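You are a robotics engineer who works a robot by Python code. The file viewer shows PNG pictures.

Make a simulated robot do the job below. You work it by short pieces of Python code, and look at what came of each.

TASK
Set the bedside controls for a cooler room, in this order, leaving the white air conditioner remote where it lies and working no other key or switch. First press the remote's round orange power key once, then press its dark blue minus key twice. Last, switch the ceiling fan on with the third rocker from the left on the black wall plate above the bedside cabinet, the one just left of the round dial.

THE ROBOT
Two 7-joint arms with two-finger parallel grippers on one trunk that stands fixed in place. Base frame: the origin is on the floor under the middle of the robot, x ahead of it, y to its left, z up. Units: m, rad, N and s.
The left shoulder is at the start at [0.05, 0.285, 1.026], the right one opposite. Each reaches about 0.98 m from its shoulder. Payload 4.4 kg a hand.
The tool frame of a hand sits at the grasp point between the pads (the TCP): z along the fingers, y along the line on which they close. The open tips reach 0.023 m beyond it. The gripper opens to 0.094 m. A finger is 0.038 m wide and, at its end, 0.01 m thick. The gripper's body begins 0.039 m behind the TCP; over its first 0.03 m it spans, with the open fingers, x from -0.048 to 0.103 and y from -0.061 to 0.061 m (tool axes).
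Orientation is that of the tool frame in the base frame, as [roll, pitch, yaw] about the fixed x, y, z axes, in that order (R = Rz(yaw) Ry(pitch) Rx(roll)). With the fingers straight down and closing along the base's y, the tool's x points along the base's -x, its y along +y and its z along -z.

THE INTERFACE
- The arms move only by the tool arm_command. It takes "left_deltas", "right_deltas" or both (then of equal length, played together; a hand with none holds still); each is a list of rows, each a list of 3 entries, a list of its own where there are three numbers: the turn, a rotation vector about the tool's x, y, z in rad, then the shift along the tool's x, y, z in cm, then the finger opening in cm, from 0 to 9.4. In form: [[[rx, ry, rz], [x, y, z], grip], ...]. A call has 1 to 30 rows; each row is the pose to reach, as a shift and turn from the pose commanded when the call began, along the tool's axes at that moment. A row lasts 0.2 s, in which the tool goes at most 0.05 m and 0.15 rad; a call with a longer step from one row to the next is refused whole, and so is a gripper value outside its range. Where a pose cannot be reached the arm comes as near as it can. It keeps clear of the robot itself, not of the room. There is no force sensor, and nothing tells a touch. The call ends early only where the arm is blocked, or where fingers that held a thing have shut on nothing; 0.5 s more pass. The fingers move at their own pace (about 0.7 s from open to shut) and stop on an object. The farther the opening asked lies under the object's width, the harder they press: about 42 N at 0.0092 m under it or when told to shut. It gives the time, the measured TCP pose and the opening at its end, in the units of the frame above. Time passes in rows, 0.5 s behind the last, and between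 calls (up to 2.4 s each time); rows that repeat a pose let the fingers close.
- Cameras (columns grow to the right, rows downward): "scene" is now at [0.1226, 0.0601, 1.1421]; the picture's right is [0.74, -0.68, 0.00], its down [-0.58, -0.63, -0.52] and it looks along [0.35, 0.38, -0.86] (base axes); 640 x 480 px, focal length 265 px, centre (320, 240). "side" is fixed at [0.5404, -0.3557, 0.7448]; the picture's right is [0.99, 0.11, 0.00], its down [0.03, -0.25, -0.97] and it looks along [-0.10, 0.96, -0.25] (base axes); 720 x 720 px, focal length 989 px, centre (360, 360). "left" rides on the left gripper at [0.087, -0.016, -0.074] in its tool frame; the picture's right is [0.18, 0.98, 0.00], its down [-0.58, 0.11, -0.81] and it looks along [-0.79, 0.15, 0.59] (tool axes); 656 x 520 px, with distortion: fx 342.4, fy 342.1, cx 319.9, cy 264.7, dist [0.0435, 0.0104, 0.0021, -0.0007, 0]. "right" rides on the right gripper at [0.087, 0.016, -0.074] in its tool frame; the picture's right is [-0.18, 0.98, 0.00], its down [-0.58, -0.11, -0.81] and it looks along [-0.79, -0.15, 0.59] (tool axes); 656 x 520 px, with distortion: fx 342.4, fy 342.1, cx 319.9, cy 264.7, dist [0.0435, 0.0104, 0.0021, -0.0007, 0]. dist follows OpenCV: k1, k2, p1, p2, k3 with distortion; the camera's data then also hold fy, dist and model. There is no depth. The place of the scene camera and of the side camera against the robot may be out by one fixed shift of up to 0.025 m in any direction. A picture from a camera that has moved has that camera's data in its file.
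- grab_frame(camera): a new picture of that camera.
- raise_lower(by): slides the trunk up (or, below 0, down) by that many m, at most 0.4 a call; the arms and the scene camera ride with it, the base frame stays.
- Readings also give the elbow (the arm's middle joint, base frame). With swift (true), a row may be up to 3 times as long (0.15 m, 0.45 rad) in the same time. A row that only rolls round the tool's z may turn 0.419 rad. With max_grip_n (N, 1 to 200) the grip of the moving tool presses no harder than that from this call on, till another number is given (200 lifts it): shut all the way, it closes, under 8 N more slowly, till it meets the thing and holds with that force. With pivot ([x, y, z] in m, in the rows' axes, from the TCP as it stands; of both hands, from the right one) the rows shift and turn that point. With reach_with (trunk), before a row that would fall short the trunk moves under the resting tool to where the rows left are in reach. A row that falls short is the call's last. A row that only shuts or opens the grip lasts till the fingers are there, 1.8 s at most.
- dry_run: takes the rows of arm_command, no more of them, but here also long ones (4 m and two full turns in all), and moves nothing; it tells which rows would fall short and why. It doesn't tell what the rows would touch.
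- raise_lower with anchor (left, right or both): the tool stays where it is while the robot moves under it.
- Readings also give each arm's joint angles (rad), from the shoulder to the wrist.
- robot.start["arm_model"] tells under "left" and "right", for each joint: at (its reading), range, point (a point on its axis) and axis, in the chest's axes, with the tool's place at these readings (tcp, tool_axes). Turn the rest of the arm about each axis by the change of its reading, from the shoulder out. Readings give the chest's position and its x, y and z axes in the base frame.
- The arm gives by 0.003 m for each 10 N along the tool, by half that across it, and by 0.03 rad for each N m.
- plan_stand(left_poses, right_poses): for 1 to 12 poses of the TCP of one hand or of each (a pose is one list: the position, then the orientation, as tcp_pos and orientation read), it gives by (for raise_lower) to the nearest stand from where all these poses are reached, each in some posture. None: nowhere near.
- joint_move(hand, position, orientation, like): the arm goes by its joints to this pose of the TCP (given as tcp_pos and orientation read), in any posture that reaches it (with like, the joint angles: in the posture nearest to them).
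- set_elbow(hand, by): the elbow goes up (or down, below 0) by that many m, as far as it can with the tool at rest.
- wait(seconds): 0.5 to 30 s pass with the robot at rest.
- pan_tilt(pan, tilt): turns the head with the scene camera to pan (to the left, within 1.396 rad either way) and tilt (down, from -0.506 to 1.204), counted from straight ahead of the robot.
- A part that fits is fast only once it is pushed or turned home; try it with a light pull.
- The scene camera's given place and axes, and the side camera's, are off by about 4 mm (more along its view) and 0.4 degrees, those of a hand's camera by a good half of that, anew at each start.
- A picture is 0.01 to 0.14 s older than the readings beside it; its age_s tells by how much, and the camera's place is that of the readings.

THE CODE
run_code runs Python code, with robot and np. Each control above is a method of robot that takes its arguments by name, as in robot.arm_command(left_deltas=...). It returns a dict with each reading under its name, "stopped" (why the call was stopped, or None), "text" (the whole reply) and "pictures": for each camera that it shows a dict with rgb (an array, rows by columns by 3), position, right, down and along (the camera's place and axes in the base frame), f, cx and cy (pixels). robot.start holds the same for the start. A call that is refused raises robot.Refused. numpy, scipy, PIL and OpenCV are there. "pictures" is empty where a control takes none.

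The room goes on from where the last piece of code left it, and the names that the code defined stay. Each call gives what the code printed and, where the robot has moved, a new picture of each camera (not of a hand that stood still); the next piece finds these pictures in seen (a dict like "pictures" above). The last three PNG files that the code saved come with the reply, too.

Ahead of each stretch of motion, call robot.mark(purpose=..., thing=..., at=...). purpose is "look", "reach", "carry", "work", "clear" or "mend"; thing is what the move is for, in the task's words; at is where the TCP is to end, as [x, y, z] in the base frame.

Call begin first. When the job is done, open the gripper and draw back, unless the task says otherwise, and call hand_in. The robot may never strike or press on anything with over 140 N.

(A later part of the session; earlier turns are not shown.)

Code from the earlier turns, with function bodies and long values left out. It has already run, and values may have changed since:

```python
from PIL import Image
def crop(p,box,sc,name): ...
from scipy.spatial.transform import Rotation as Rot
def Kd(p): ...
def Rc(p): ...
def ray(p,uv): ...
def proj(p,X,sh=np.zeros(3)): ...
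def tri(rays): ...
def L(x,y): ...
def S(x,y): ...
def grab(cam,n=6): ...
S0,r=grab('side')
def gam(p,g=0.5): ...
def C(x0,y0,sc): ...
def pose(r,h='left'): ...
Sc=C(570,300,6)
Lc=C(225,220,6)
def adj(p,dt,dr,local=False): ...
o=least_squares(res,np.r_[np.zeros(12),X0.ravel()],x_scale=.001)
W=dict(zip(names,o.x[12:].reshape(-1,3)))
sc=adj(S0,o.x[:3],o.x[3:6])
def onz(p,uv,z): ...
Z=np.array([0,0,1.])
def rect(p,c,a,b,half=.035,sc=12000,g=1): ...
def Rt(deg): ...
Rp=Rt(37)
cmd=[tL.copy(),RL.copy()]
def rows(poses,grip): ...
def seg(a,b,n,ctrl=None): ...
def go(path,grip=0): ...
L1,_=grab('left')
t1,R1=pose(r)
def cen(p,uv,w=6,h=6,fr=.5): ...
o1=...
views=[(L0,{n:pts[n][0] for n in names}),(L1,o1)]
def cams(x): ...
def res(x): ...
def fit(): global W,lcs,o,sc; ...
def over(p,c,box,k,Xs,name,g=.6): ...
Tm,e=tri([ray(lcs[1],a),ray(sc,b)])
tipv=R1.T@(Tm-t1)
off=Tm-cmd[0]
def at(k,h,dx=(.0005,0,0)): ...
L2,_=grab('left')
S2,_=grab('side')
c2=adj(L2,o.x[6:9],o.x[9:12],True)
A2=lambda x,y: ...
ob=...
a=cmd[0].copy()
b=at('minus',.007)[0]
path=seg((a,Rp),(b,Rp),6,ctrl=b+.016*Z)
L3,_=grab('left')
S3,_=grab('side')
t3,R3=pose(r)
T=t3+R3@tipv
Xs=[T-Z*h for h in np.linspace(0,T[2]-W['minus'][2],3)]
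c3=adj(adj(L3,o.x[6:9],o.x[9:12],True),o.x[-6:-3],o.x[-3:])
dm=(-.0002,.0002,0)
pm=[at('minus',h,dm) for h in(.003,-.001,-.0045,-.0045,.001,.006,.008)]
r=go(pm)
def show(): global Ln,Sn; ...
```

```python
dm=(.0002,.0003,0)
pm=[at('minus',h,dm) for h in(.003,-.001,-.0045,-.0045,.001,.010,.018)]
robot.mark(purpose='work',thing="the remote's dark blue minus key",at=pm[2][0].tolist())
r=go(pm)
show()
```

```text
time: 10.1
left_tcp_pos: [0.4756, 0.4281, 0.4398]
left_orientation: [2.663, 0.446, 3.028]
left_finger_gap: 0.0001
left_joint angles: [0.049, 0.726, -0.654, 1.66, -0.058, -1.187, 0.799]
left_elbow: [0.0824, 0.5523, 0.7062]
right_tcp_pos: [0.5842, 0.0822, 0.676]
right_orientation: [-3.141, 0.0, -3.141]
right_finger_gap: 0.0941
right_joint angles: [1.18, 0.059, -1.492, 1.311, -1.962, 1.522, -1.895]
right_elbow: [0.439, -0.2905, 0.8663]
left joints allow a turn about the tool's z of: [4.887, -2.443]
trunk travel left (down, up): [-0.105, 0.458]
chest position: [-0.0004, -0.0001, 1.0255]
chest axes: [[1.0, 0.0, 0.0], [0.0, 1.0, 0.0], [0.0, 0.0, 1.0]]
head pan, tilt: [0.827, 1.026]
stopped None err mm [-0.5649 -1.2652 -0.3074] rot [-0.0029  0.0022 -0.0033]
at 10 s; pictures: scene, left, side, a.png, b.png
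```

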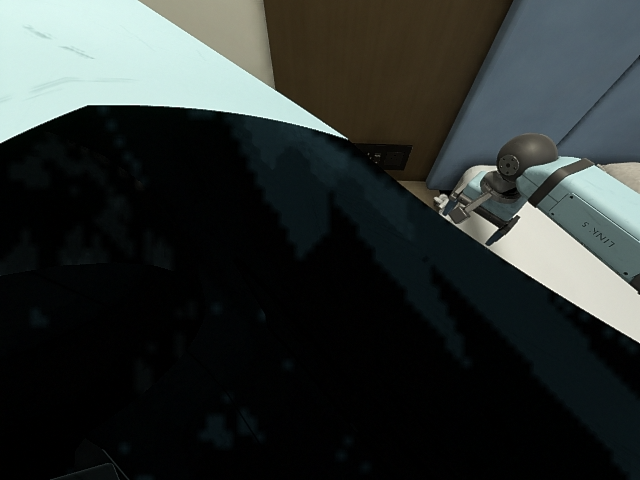

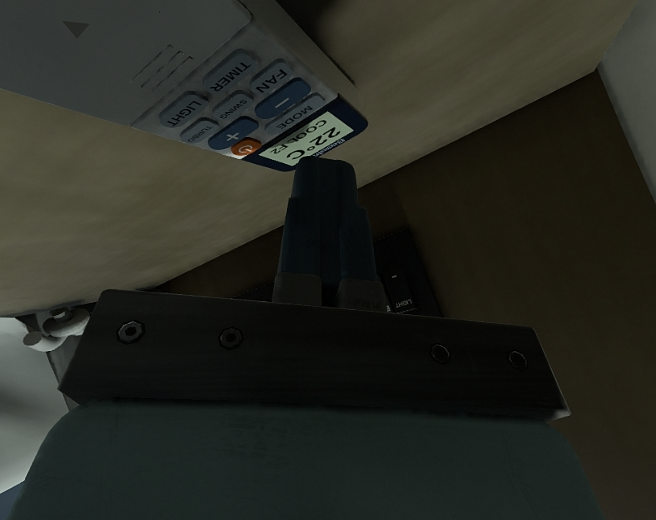

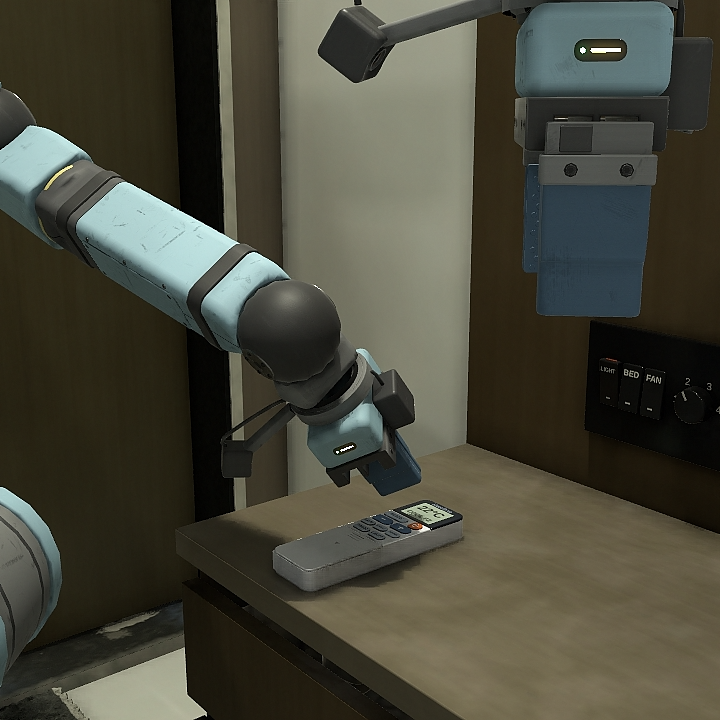

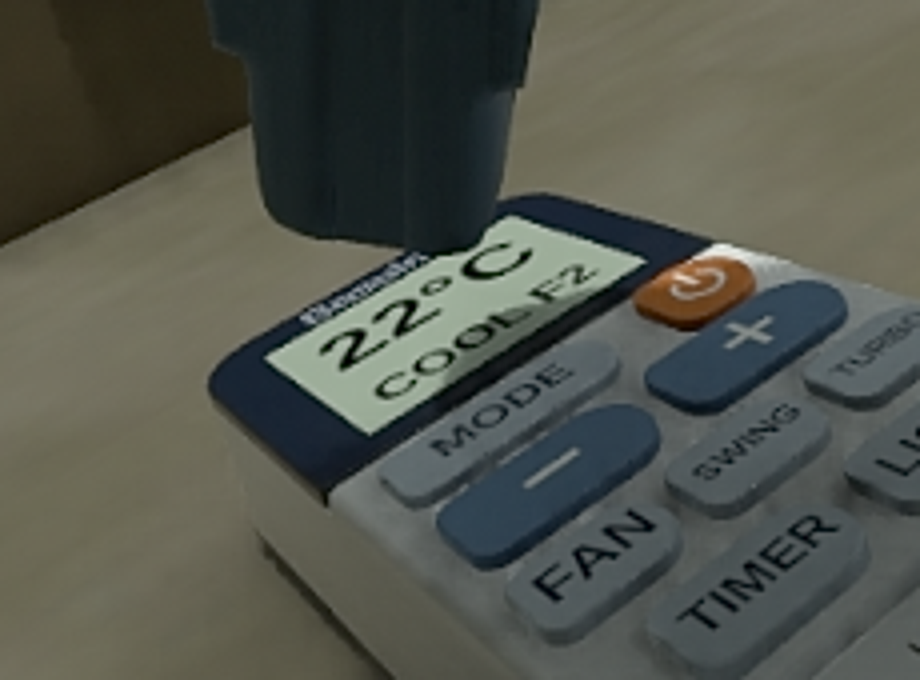

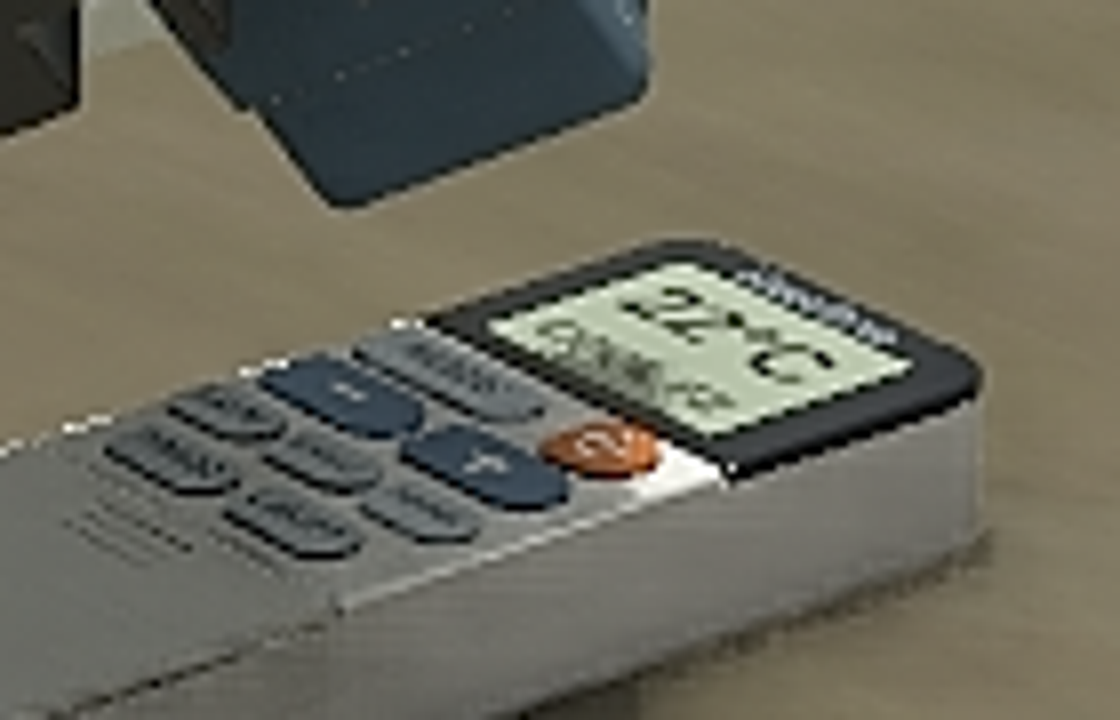

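```python
n=np.array([.705,.709,0]);n/=np.linalg.norm(n);w=np.cross(Z,n);F=W['fan_d'];M=np.array([n,w,Z])
dc,e=tri([ray(lcs[0],Lc(443,400)),ray(sc,Sc(714,640))]);print('dial face',M@(dc-F),e)
def onw(p,uv,d):
    a,r_=ray(p,uv);return M@(a+r_*((F+d*n-a)@n)/(r_@n)-F)
for uv in[(420,688),(537,718),(403,680),(293,650)]:print(onw(sc,Sc(*uv),-.001))
for uv in[(452,412),(567,435)]:print(onw(sc,Sc(*uv),.004))
for uv in[(624,620),(803,660),(725,742)]:print(onw(sc,Sc(*uv),(dc-F)@n))
d0=M@(dc-F)
obs=[[-.0015+.005*f,.0125+k,-.009+.046*f] for f in np.linspace(0,1,10) for k in(0,.01,.02)]
obs+=[[d0[0]+k,d0[1]+.018*np.cos(a),d0[2]+.018*np.sin(a)] for a in np.linspace(0,6.28,24) for k in(0,.007)]
obs+=[[-.002,.036,.037]]
obs=F+np.array(obs)@M
boxes=[((-.019,-.01,0),(.019,.01,.023)),((-.02,-.014,-.04),(.02,.014,.003)),((-.048,-.061,-.11),(.03,.061,-.039)),((.075,-.035,-.1),(.113,.005,-.06))]
tipw=np.array([-.0172,.0085,.022])
def clear(R,P):
    t=P-R@tipw;q=(obs-t)@R
    dd=min(np.linalg.norm(np.maximum(np.maximum(np.array(a)-q,q-np.array(b)),0),axis=1).min() for a,b in boxes)
    cs=np.array([t+R@np.array([x,y,z]) for a,b in boxes[2:] for x in(a[0],b[0]) for y in(a[1],b[1]) for z in(a[2],b[2])])
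    return round(dd,4),round(-((cs-F)@n).max(),3),round(cs[:,2].min(),3)
Pw=F+.004*n-.001*w
for th in(50,55,60):
  for yaw in(0,-10,-20):
    for roll in(0,-15,-30):
        R=Rot.from_rotvec(Z*np.radians(yaw)).as_matrix()@Rt(th)@Rot.from_rotvec([0,0,np.radians(roll)]).as_matrix()
        print(th,yaw,roll,R.T@n,*clear(R,Pw),round(np.degrees(Rot.from_matrix(R@Rp.T).magnitude())))
```

```text
dial face [-0.0035 -0.0417  0.0135] [np.float64(0.0006462702406611784), np.float64(0.000646270240661105)]
[-0.001   0.0088 -0.0069]
[-0.001  -0.0117 -0.0066]
[-0.001   0.0119 -0.0064]
[-0.001   0.032  -0.0064]
[0.004 0.01  0.035]
[ 0.004  -0.0099  0.0355]
[-0.0035 -0.0266  0.0124]
[-0.0035 -0.0556  0.0133]
[-0.0035 -0.0445 -0.0017]
50 0 0 [-0.4481  0.4611  0.7659] 0.0008 0.005 0.427 13
50 0 -15 [-0.5522  0.3294  0.7659] 0.0051 0.008 0.418 20
50 0 -30 [-0.6186  0.1753  0.7659] 0.0071 0.014 0.417 33
50 -10 0 [-0.3191  0.5774  0.7515] 0.0 0.002 0.427 16
50 -10 -15 [-0.4577  0.4752  0.7515] 0.0033 0.003 0.418 17
50 -10 -30 [-0.5651  0.3405  0.7515] 0.0074 0.007 0.417 27
50 -20 0 [-0.1804  0.6762  0.7143] 0.0 -0.001 0.427 24
50 -20 -15 [-0.3492  0.6065  0.7143] 0.0013 -0.003 0.418 19
50 -20 -30 [-0.4943  0.4954  0.7143] 0.0056 -0.002 0.417 24
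55 0 0 [-0.3983  0.413   0.819 ] 0.0007 0.012 0.414 18
55 0 -15 [-0.4917  0.2959  0.819 ] 0.005 0.015 0.405 23
55 0 -30 [-0.5515  0.1585  0.819 ] 0.0075 0.021 0.404 35
55 -10 0 [-0.2702  0.5303  0.8036] 0.0 0.009 0.414 21
55 -10 -15 [-0.3983  0.4423  0.8036] 0.0034 0.01 0.405 21
55 -10 -30 [-0.4992  0.3241  0.8036] 0.0074 0.013 0.404 30
55 -20 0 [-0.1339  0.6314  0.7638] 0.0 0.005 0.414 27
55 -20 -15 [-0.2928  0.5752  0.7638] 0.0014 0.003 0.405 23
55 -20 -30 [-0.4317  0.4798  0.7638] 0.0056 0.004 0.404 28
60 0 0 [-0.3454  0.362   0.8658] 0.0007 0.019 0.403 23
60 0 -15 [-0.4273  0.2602  0.8658] 0.005 0.022 0.393 27
60 0 -30 [-0.4801  0.1408  0.8658] 0.0077 0.027 0.391 38
60 -10 0 [-0.2183  0.4801  0.8496] 0.0 0.016 0.403 25
60 -10 -15 [-0.3351  0.4073  0.8496] 0.0034 0.016 0.393 25
60 -10 -30 [-0.4291  0.3067  0.8496] 0.0075 0.019 0.391 33
60 -20 0 [-0.0846  0.5837  0.8075] 0.0 0.012 0.403 30
60 -20 -15 [-0.2328  0.542   0.8075] 0.0016 0.01 0.393 27
60 -20 -30 [-0.3651  0.4632  0.8075] 0.0057 0.01 0.391 32
at 10 s; pictures: none, as the robot has not moved
```

```python
Rw=Rt(54)@Rot.from_rotvec([0,0,np.radians(-20)]).as_matrix()
print(Rw.T@n,clear(Rw,Pw))
def atw(d,dw=-.001,dz=0): return (F+d*n+dw*w+dz*Z-Rw@tipw,Rw)
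hw=atw(-.02)
ctrl=cmd[0]*.7+hw[0]*.3;ctrl[2]=.52
path=seg(cmd,hw,11,ctrl=ctrl)
camv=np.array([[x,y,z] for x,z in[(.113,-.08),(.0926,-.063),(.096,-.1)] for y in(-.04,.006)])
for t,R in path:
    c=t+camv@R.T;print(t,c[c[:,2].argmin()])
print(robot.dry_run(left_deltas=rows(path+[atw(.008)],0))['text'])
```

```text
[-0.5286  0.2577  0.8088] (np.float64(0.0064), np.float64(0.016), np.float64(0.407))
[0.4789 0.4302 0.4438] [0.3731 0.3764 0.4363]
[0.4869 0.4324 0.453 ] [0.3821 0.3771 0.4429]
[0.4999 0.4362 0.4648] [0.3969 0.3784 0.4507]
[0.518  0.4414 0.4761] [0.4175 0.3807 0.4572]
[0.5407 0.4479 0.4842] [0.4433 0.3841 0.4601]
[0.567  0.4554 0.4878] [0.448  0.3799 0.4575]
[0.5951 0.4635 0.4865] [0.4803 0.3843 0.4501]
[0.6226 0.4714 0.4815] [0.512  0.389  0.4397]
[0.6464 0.4782 0.4747] [0.5394 0.3934 0.4287]
[0.6632 0.483  0.4687] [0.5586 0.3966 0.4201]
[0.6694 0.4848 0.4663] [0.5658 0.3978 0.4167]
every row is in reach
at 10 s; pictures: scene, side
```

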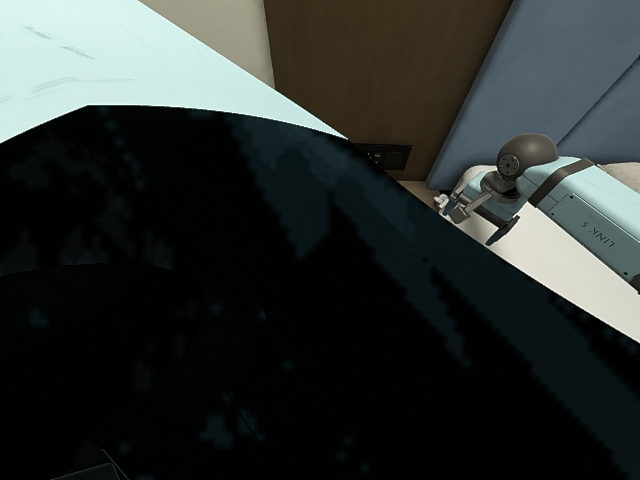

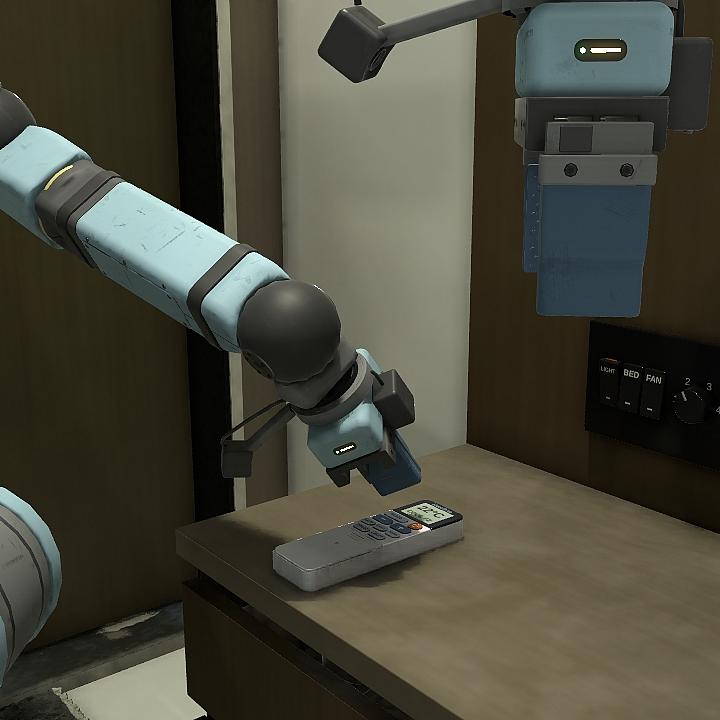

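```python
robot.mark(purpose='reach',thing="the third rocker from the left on the black wall plate (ceiling fan)",at=hw[0].tolist())
r=go(path)
L4,_=grab('left');S4,_=grab('side');t4,R4=pose(r)
T=t4+R4@tipw;print(M@(T-F))
c4=adj(L4,o.x[6:9],o.x[9:12],True)
Xs=[T+n*h for h in np.linspace(0,(F-T)@n,3)]+[t4+R4@[x,y,.022] for x in(-.0172,.0172) for y in(-.0085,.0085)]
over(L4,c4,(220,120,480,320),4,Xs+[W['bed_d'],W['light_d'],dc],'a.png',.45);over(S4,sc,(570,340,720,470),7,Xs,'b.png',.5)
```

```text
time: 12.8
left_tcp_pos: [0.6685, 0.4839, 0.4664]
left_orientation: [2.633, 0.831, -3.025]
left_finger_gap: 0.0001
left_joint angles: [0.379, 0.504, -0.581, 1.152, -0.344, -0.965, 1.058]
left_elbow: [0.2044, 0.4789, 0.6851]
right_tcp_pos: [0.5843, 0.0821, 0.6761]
right_orientation: [-3.141, 0.0, -3.141]
right_finger_gap: 0.0941
right_joint angles: [1.18, 0.059, -1.492, 1.311, -1.962, 1.522, -1.895]
right_elbow: [0.439, -0.2905, 0.8663]
left joints allow a turn about the tool's z of: [5.061, -2.443]
trunk travel left (down, up): [-0.105, 0.458]
chest position: [-0.0004, -0.0001, 1.0259]
chest axes: [[1.0, -0.0001, 0.0], [0.0001, 1.0, 0.0], [0.0, 0.0, 1.0]]
head pan, tilt: [0.827, 1.026]
stopped None err mm [-0.9161 -0.8834  0.0786] rot [-0.0011  0.0007 -0.0043]
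[-0.0213 -0.0011  0.    ]
at 13 s; pictures: scene, left, side, a.png, b.png
```

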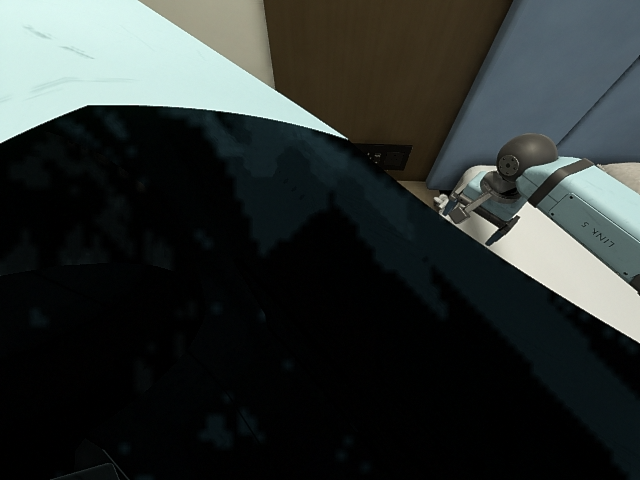

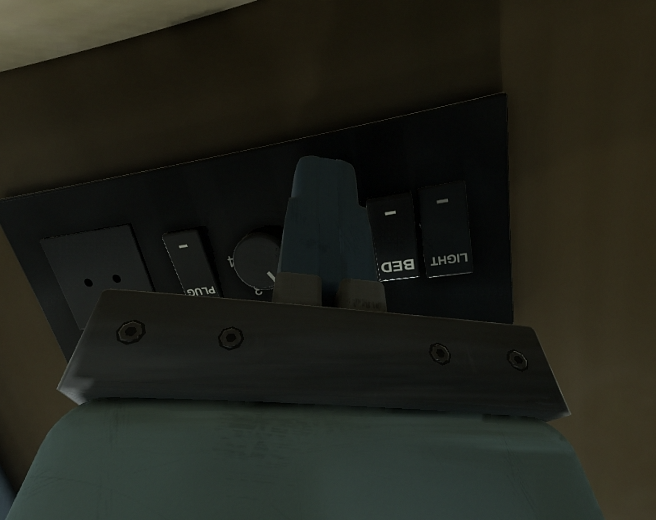

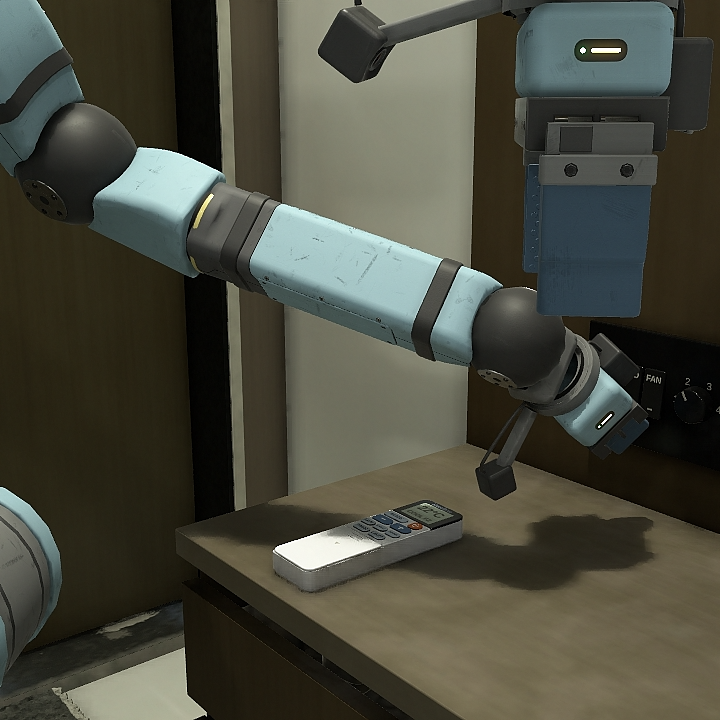

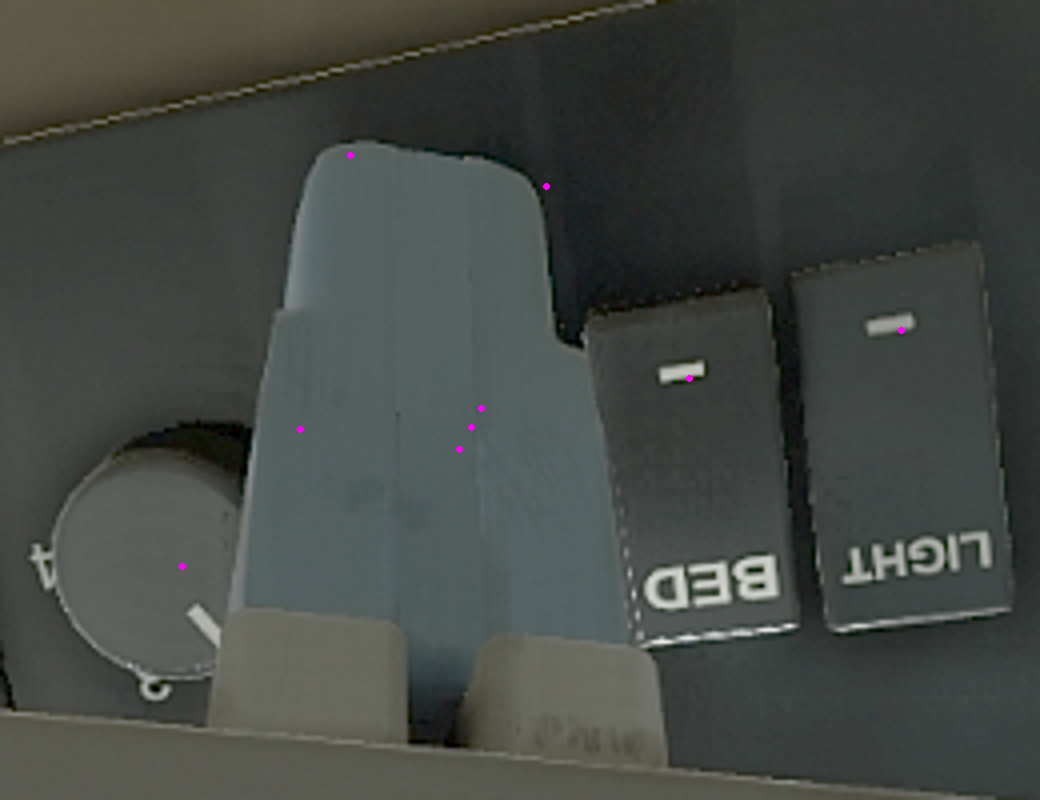

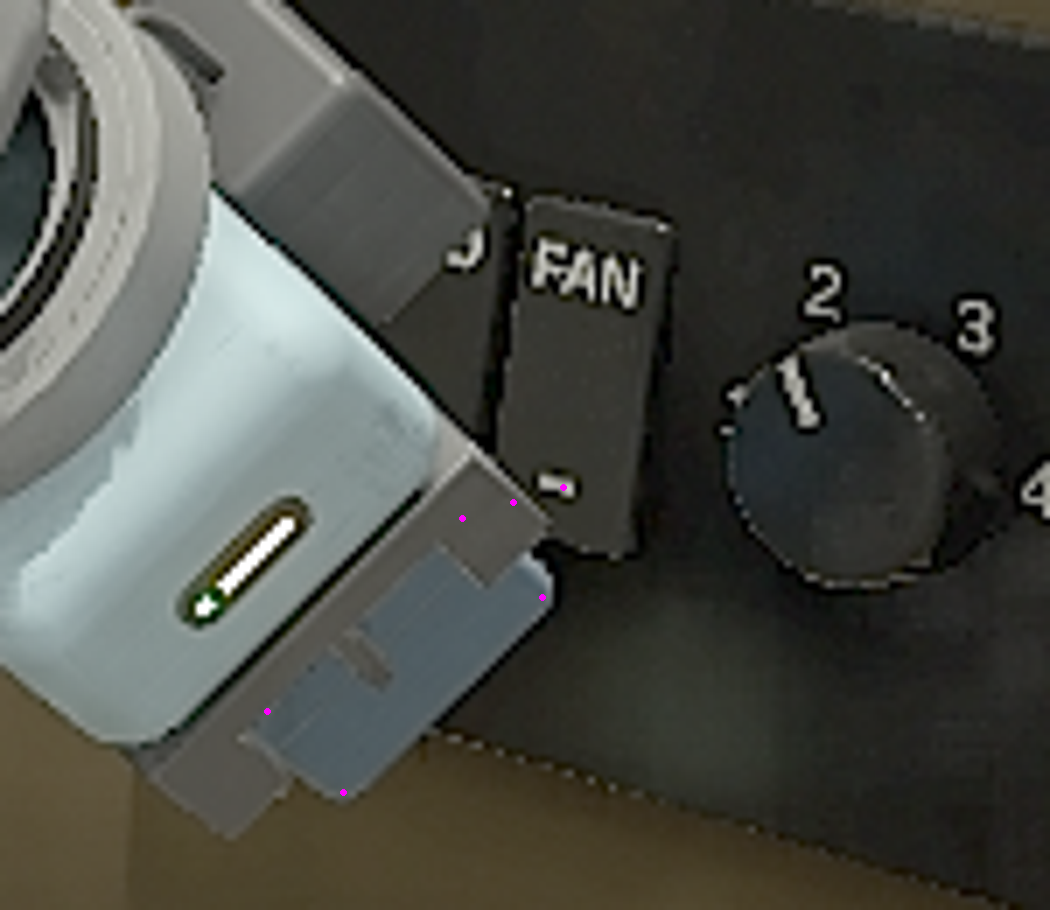

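```python
A4=C(220,120,4)
views.append((L4,{'bed_d':A4(682,372),'light_d':A4(890,325)}))
fit()
print(M@(T-W['fan_d']),M@(W['fan_d']-F),M@(W['bed_d']-F),M@(W['light_d']-F))
d2,e=tri([ray(lcs[2],A4(163,562)),ray(sc,C(570,340,7)(838,468))]);print(M@(d2-F),e)
```

```text
22.99702788934623 [-0.0038  0.0034 -0.0131  0.0002  0.0009  0.0045  0.0005  0.0001 -0.0033
 -0.0035 -0.0026 -0.0008] [ 0.0002 -0.0002  0.0001 -0.0006 -0.0011 -0.0003 -0.0003  0.0001 -0.0003
  0.0006  0.0006  0.0001 -0.0002  0.0001  0.0002 -0.0003  0.0004  0.0001]
power [0.4997 0.4203 0.3918] [0.0005 0.0005 0.0005]
minus [0.4717 0.4316 0.3917] [0.0005 0.0006 0.0005]
plus [0.4879 0.4147 0.3918] [0.0005 0.0005 0.0005]
tri [0.4381 0.3826 0.3907] [0.0005 0.0006 0.0006]
lcd1 [0.5106 0.4272 0.3901] [0.0005 0.0005 0.0004]
lcd2 [0.4849 0.4537 0.3901] [0.0005 0.0006 0.0005]
lcd3 [0.506  0.4741 0.3902] [0.0005 0.0006 0.0005]
lcd4 [0.5317 0.4475 0.3903] [0.0006 0.0006 0.0004]
fan_d [0.704  0.5205 0.4686] [0.0007 0.0009 0.0006]
bed_d [0.687  0.5369 0.4688] [0.0006 0.0007 0.0005]
light_d [0.6726 0.5562 0.4678] [0.0006 0.0008 0.0005]
red [0.6737 0.5575 0.5043] [0.0007 0.0009 0.0006]
two [0.7311 0.5017 0.5003] [0.0007 0.0009 0.0006]
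fan_t [0.7064 0.523  0.496 ] [0.0007 0.0009 0.0006]
pl_ll [0.6555 0.5801 0.4288] [0.0007 0.001  0.0007]
pl_ul [0.6554 0.5804 0.5363] [0.0006 0.0009 0.0006]
cab_bl [0.5423 0.7004 0.3695] [0.0007 0.0012 0.0008]
[-0.0219 -0.0005  0.0004] [ 0.0006 -0.0006 -0.0003] [ 0.0003  0.0231 -0.0001] [ 0.0038  0.0469 -0.001 ]
[-0.0041 -0.0436  0.0128] [np.float64(0.00019259784497441192), np.float64(0.00019259784497450364)]
at 13 s; pictures: none, as the robot has not moved
```

```python
pw=[atw(d,-.0013) for d in(-.014,-.006,0,.004,.007,.007,0,-.012,-.024)]
robot.mark(purpose='work',thing="the third rocker from the left on the black wall plate (ceiling fan)",at=pw[4][0].tolist())
r=go(pw)
L5,_=grab('left');S5,_=grab('side')
crop(gam(L5,.45),(150,120,500,320),3,'a.png')
crop(np.hstack([gam(S4,.5)[340:450,600:720],gam(S5,.5)[340:450,600:720]]),(0,0,240,110),6,'b.png')
```

```text
time: 15.0
left_tcp_pos: [0.6658, 0.4816, 0.4665]
left_orientation: [2.634, 0.83, -3.024]
left_finger_gap: 0.0001
left_joint angles: [0.375, 0.513, -0.593, 1.168, -0.339, -0.977, 1.066]
left_elbow: [0.1977, 0.4771, 0.6881]
right_tcp_pos: [0.5842, 0.0822, 0.6758]
right_orientation: [-3.139, -0.002, -3.141]
right_finger_gap: 0.0941
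right_joint angles: [1.18, 0.059, -1.492, 1.311, -1.962, 1.522, -1.895]
right_elbow: [0.439, -0.2905, 0.8663]
left joints allow a turn about the tool's z of: [5.061, -2.443]
trunk travel left (down, up): [-0.105, 0.458]
chest position: [-0.0003, -0.0, 1.0257]
chest axes: [[1.0, 0.0, -0.0001], [0.0, 1.0, -0.0001], [0.0001, 0.0001, 1.0]]
head pan, tilt: [0.827, 1.026]
stopped None err mm [-1.0084 -0.1354  0.1786] rot [-0.0019  0.0016 -0.004 ]
at 22 s; pictures: scene, side, a.png, b.png
```

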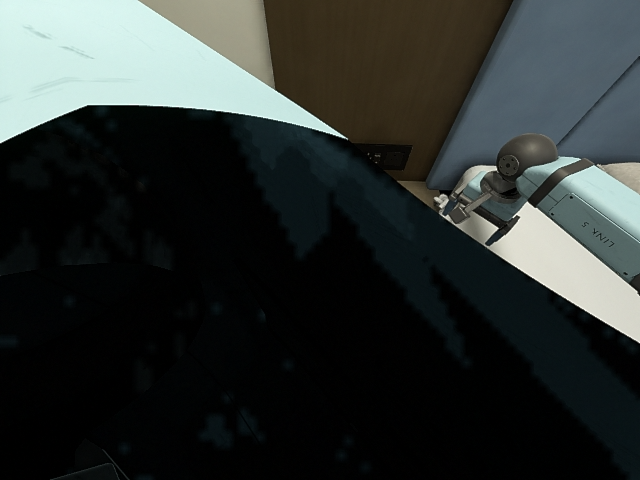

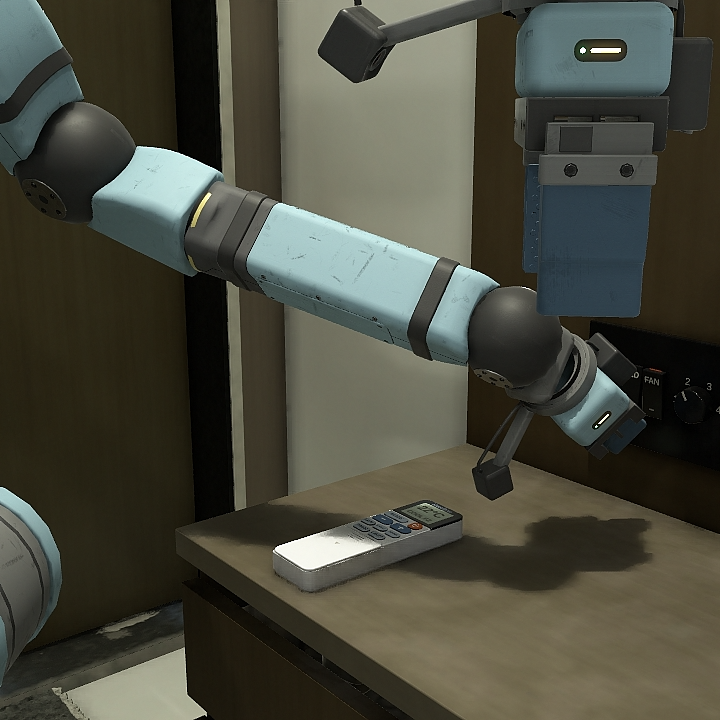

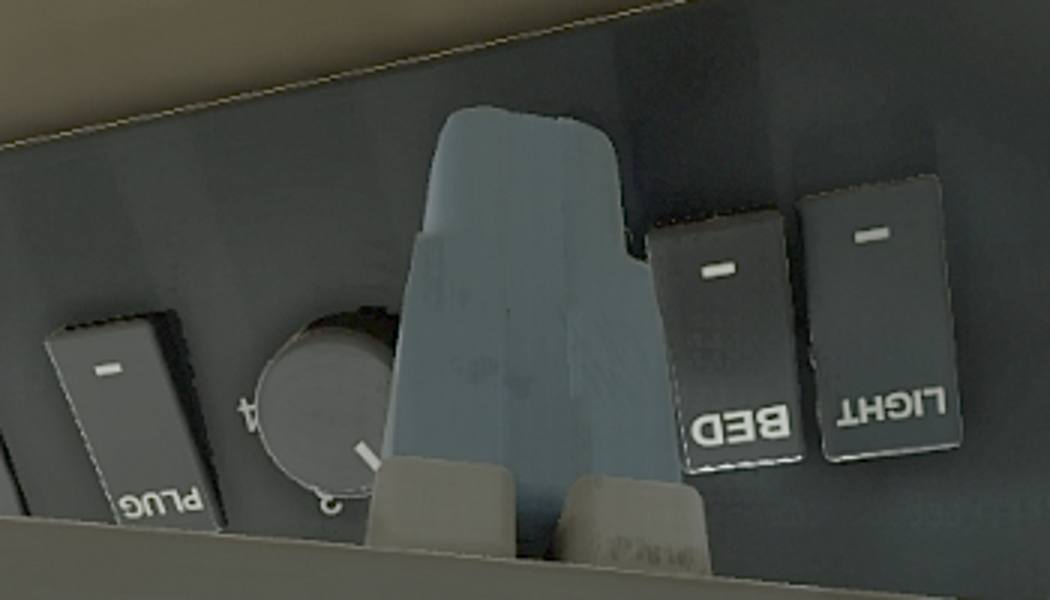

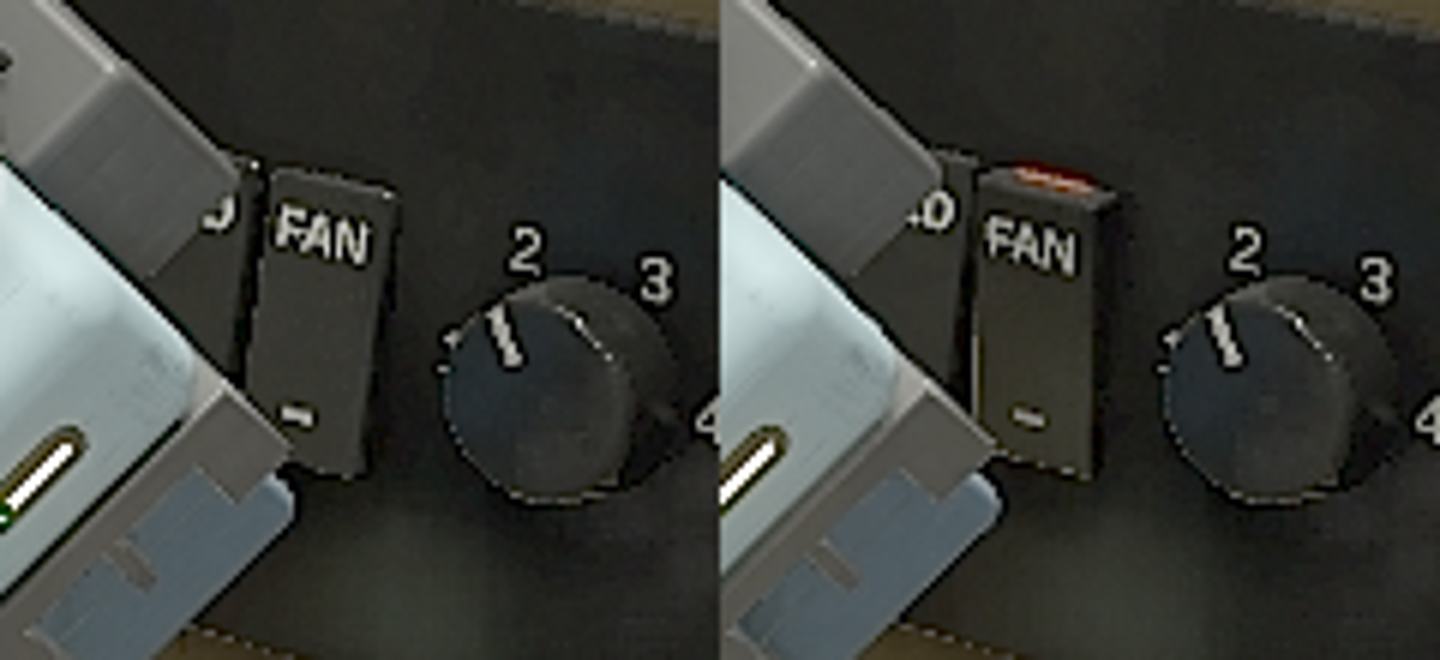

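```python
end=(cmd[0]-.17*n+.15*Z,Rt(30))
path=seg(cmd,end,10)
robot.mark(purpose='clear',thing="the black wall plate",at=end[0].tolist())
r=go(path,[0,0,0,2,4.5,7,9.4,9.4,9.4,9.4])
S6,_=grab('side');L6,_=grab('left')
crop(np.hstack([gam(S0,.5)[330:450,580:720],gam(S6,.5)[330:450,580:720]]),(0,0,280,120),5,'a.png')
crop(np.vstack([gam(S0,.8)[490:600,260:480],gam(S6,.8)[490:600,260:480]]),(0,0,220,220),5,'b.png')
```

```text
time: 25.3
left_tcp_pos: [0.5457, 0.3617, 0.6152]
left_orientation: [2.761, 0.372, 3.069]
left_finger_gap: 0.0938
left_joint angles: [0.297, 0.67, -0.585, 1.885, 0.204, -1.628, 0.602]
left_elbow: [0.1649, 0.537, 0.7108]
right_tcp_pos: [0.5842, 0.0822, 0.676]
right_orientation: [-3.141, 0.0, -3.141]
right_finger_gap: 0.0941
right_joint angles: [1.18, 0.059, -1.494, 1.311, -1.962, 1.522, -1.895]
right_elbow: [0.439, -0.2905, 0.8663]
left joints allow a turn about the tool's z of: [4.189, -2.269]
trunk travel left (down, up): [-0.105, 0.458]
chest position: [-0.0004, -0.0001, 1.026]
chest axes: [[1.0, 0.0, 0.0], [0.0, 1.0, 0.0], [0.0, 0.0, 1.0]]
head pan, tilt: [0.827, 1.026]
stopped None err mm [-1.2408  0.5123 -1.1214] rot [-0.001  -0.0039 -0.001 ]
at 32 s; pictures: scene, left, side, a.png, b.png
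```

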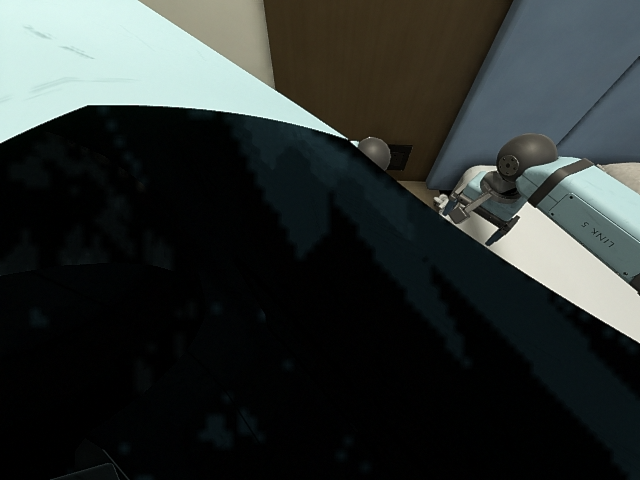

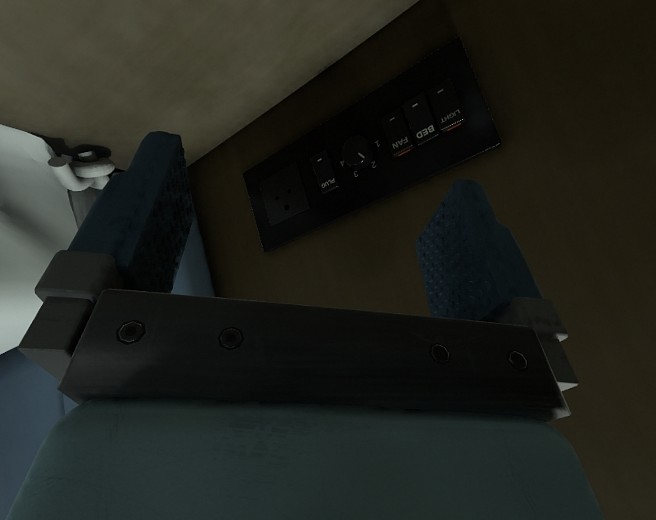

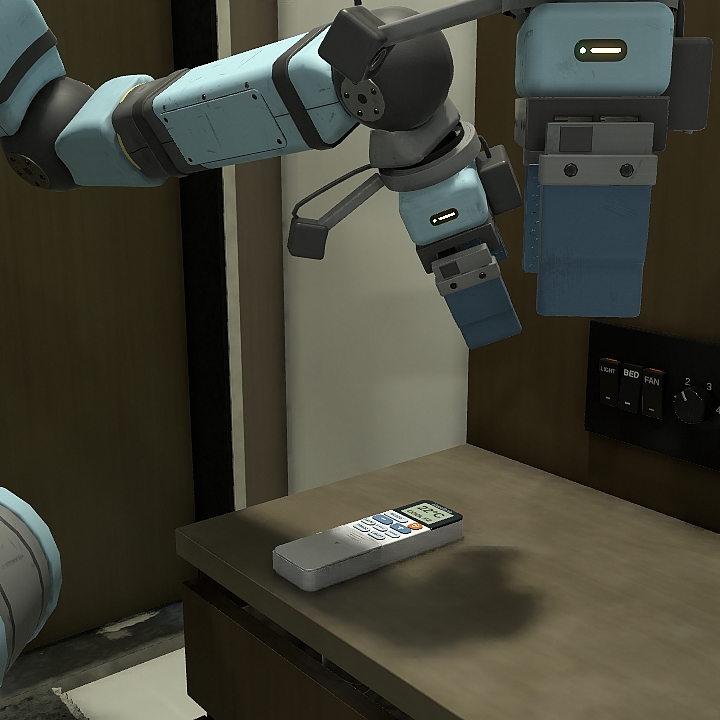

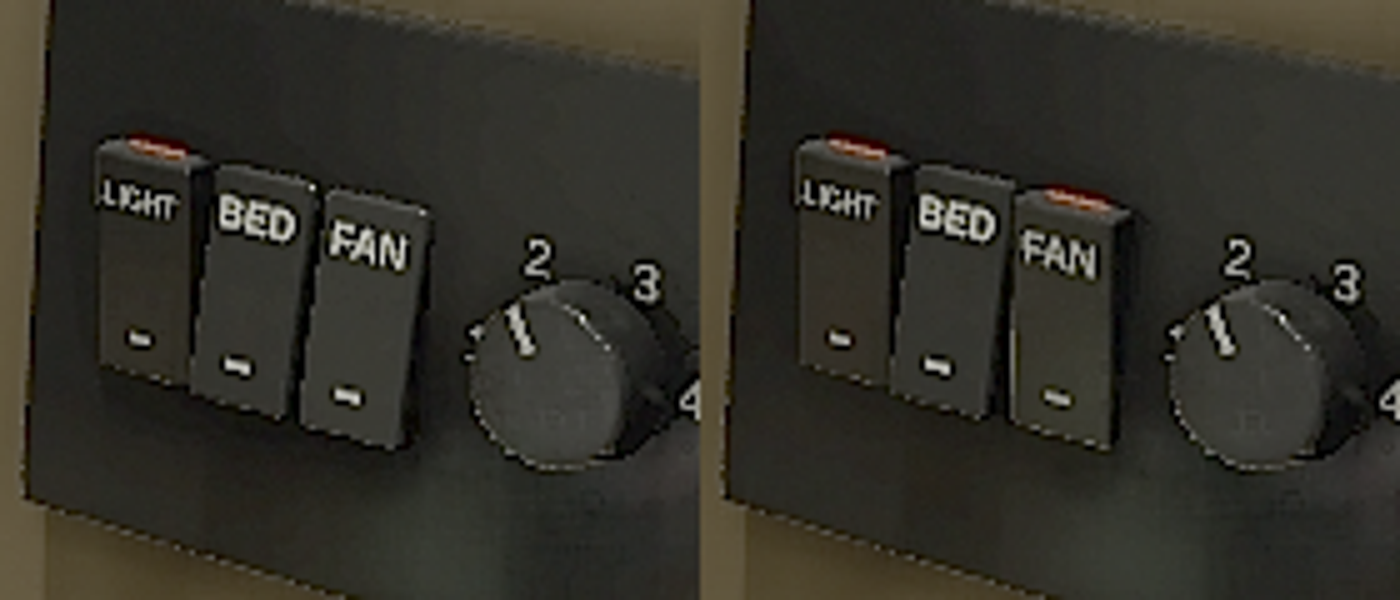

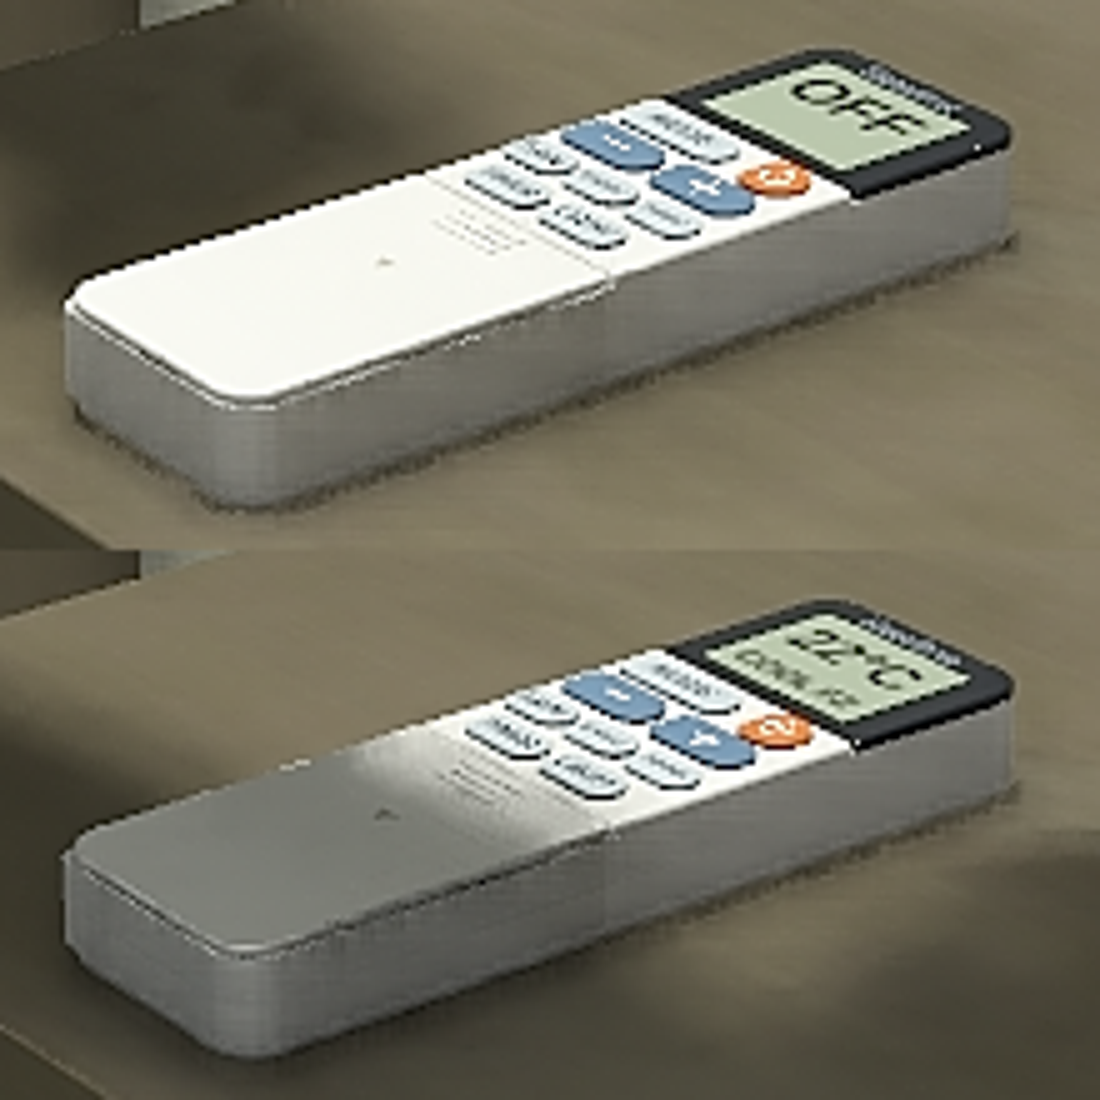

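Request:
hand_in()

```text
Handed in.
```

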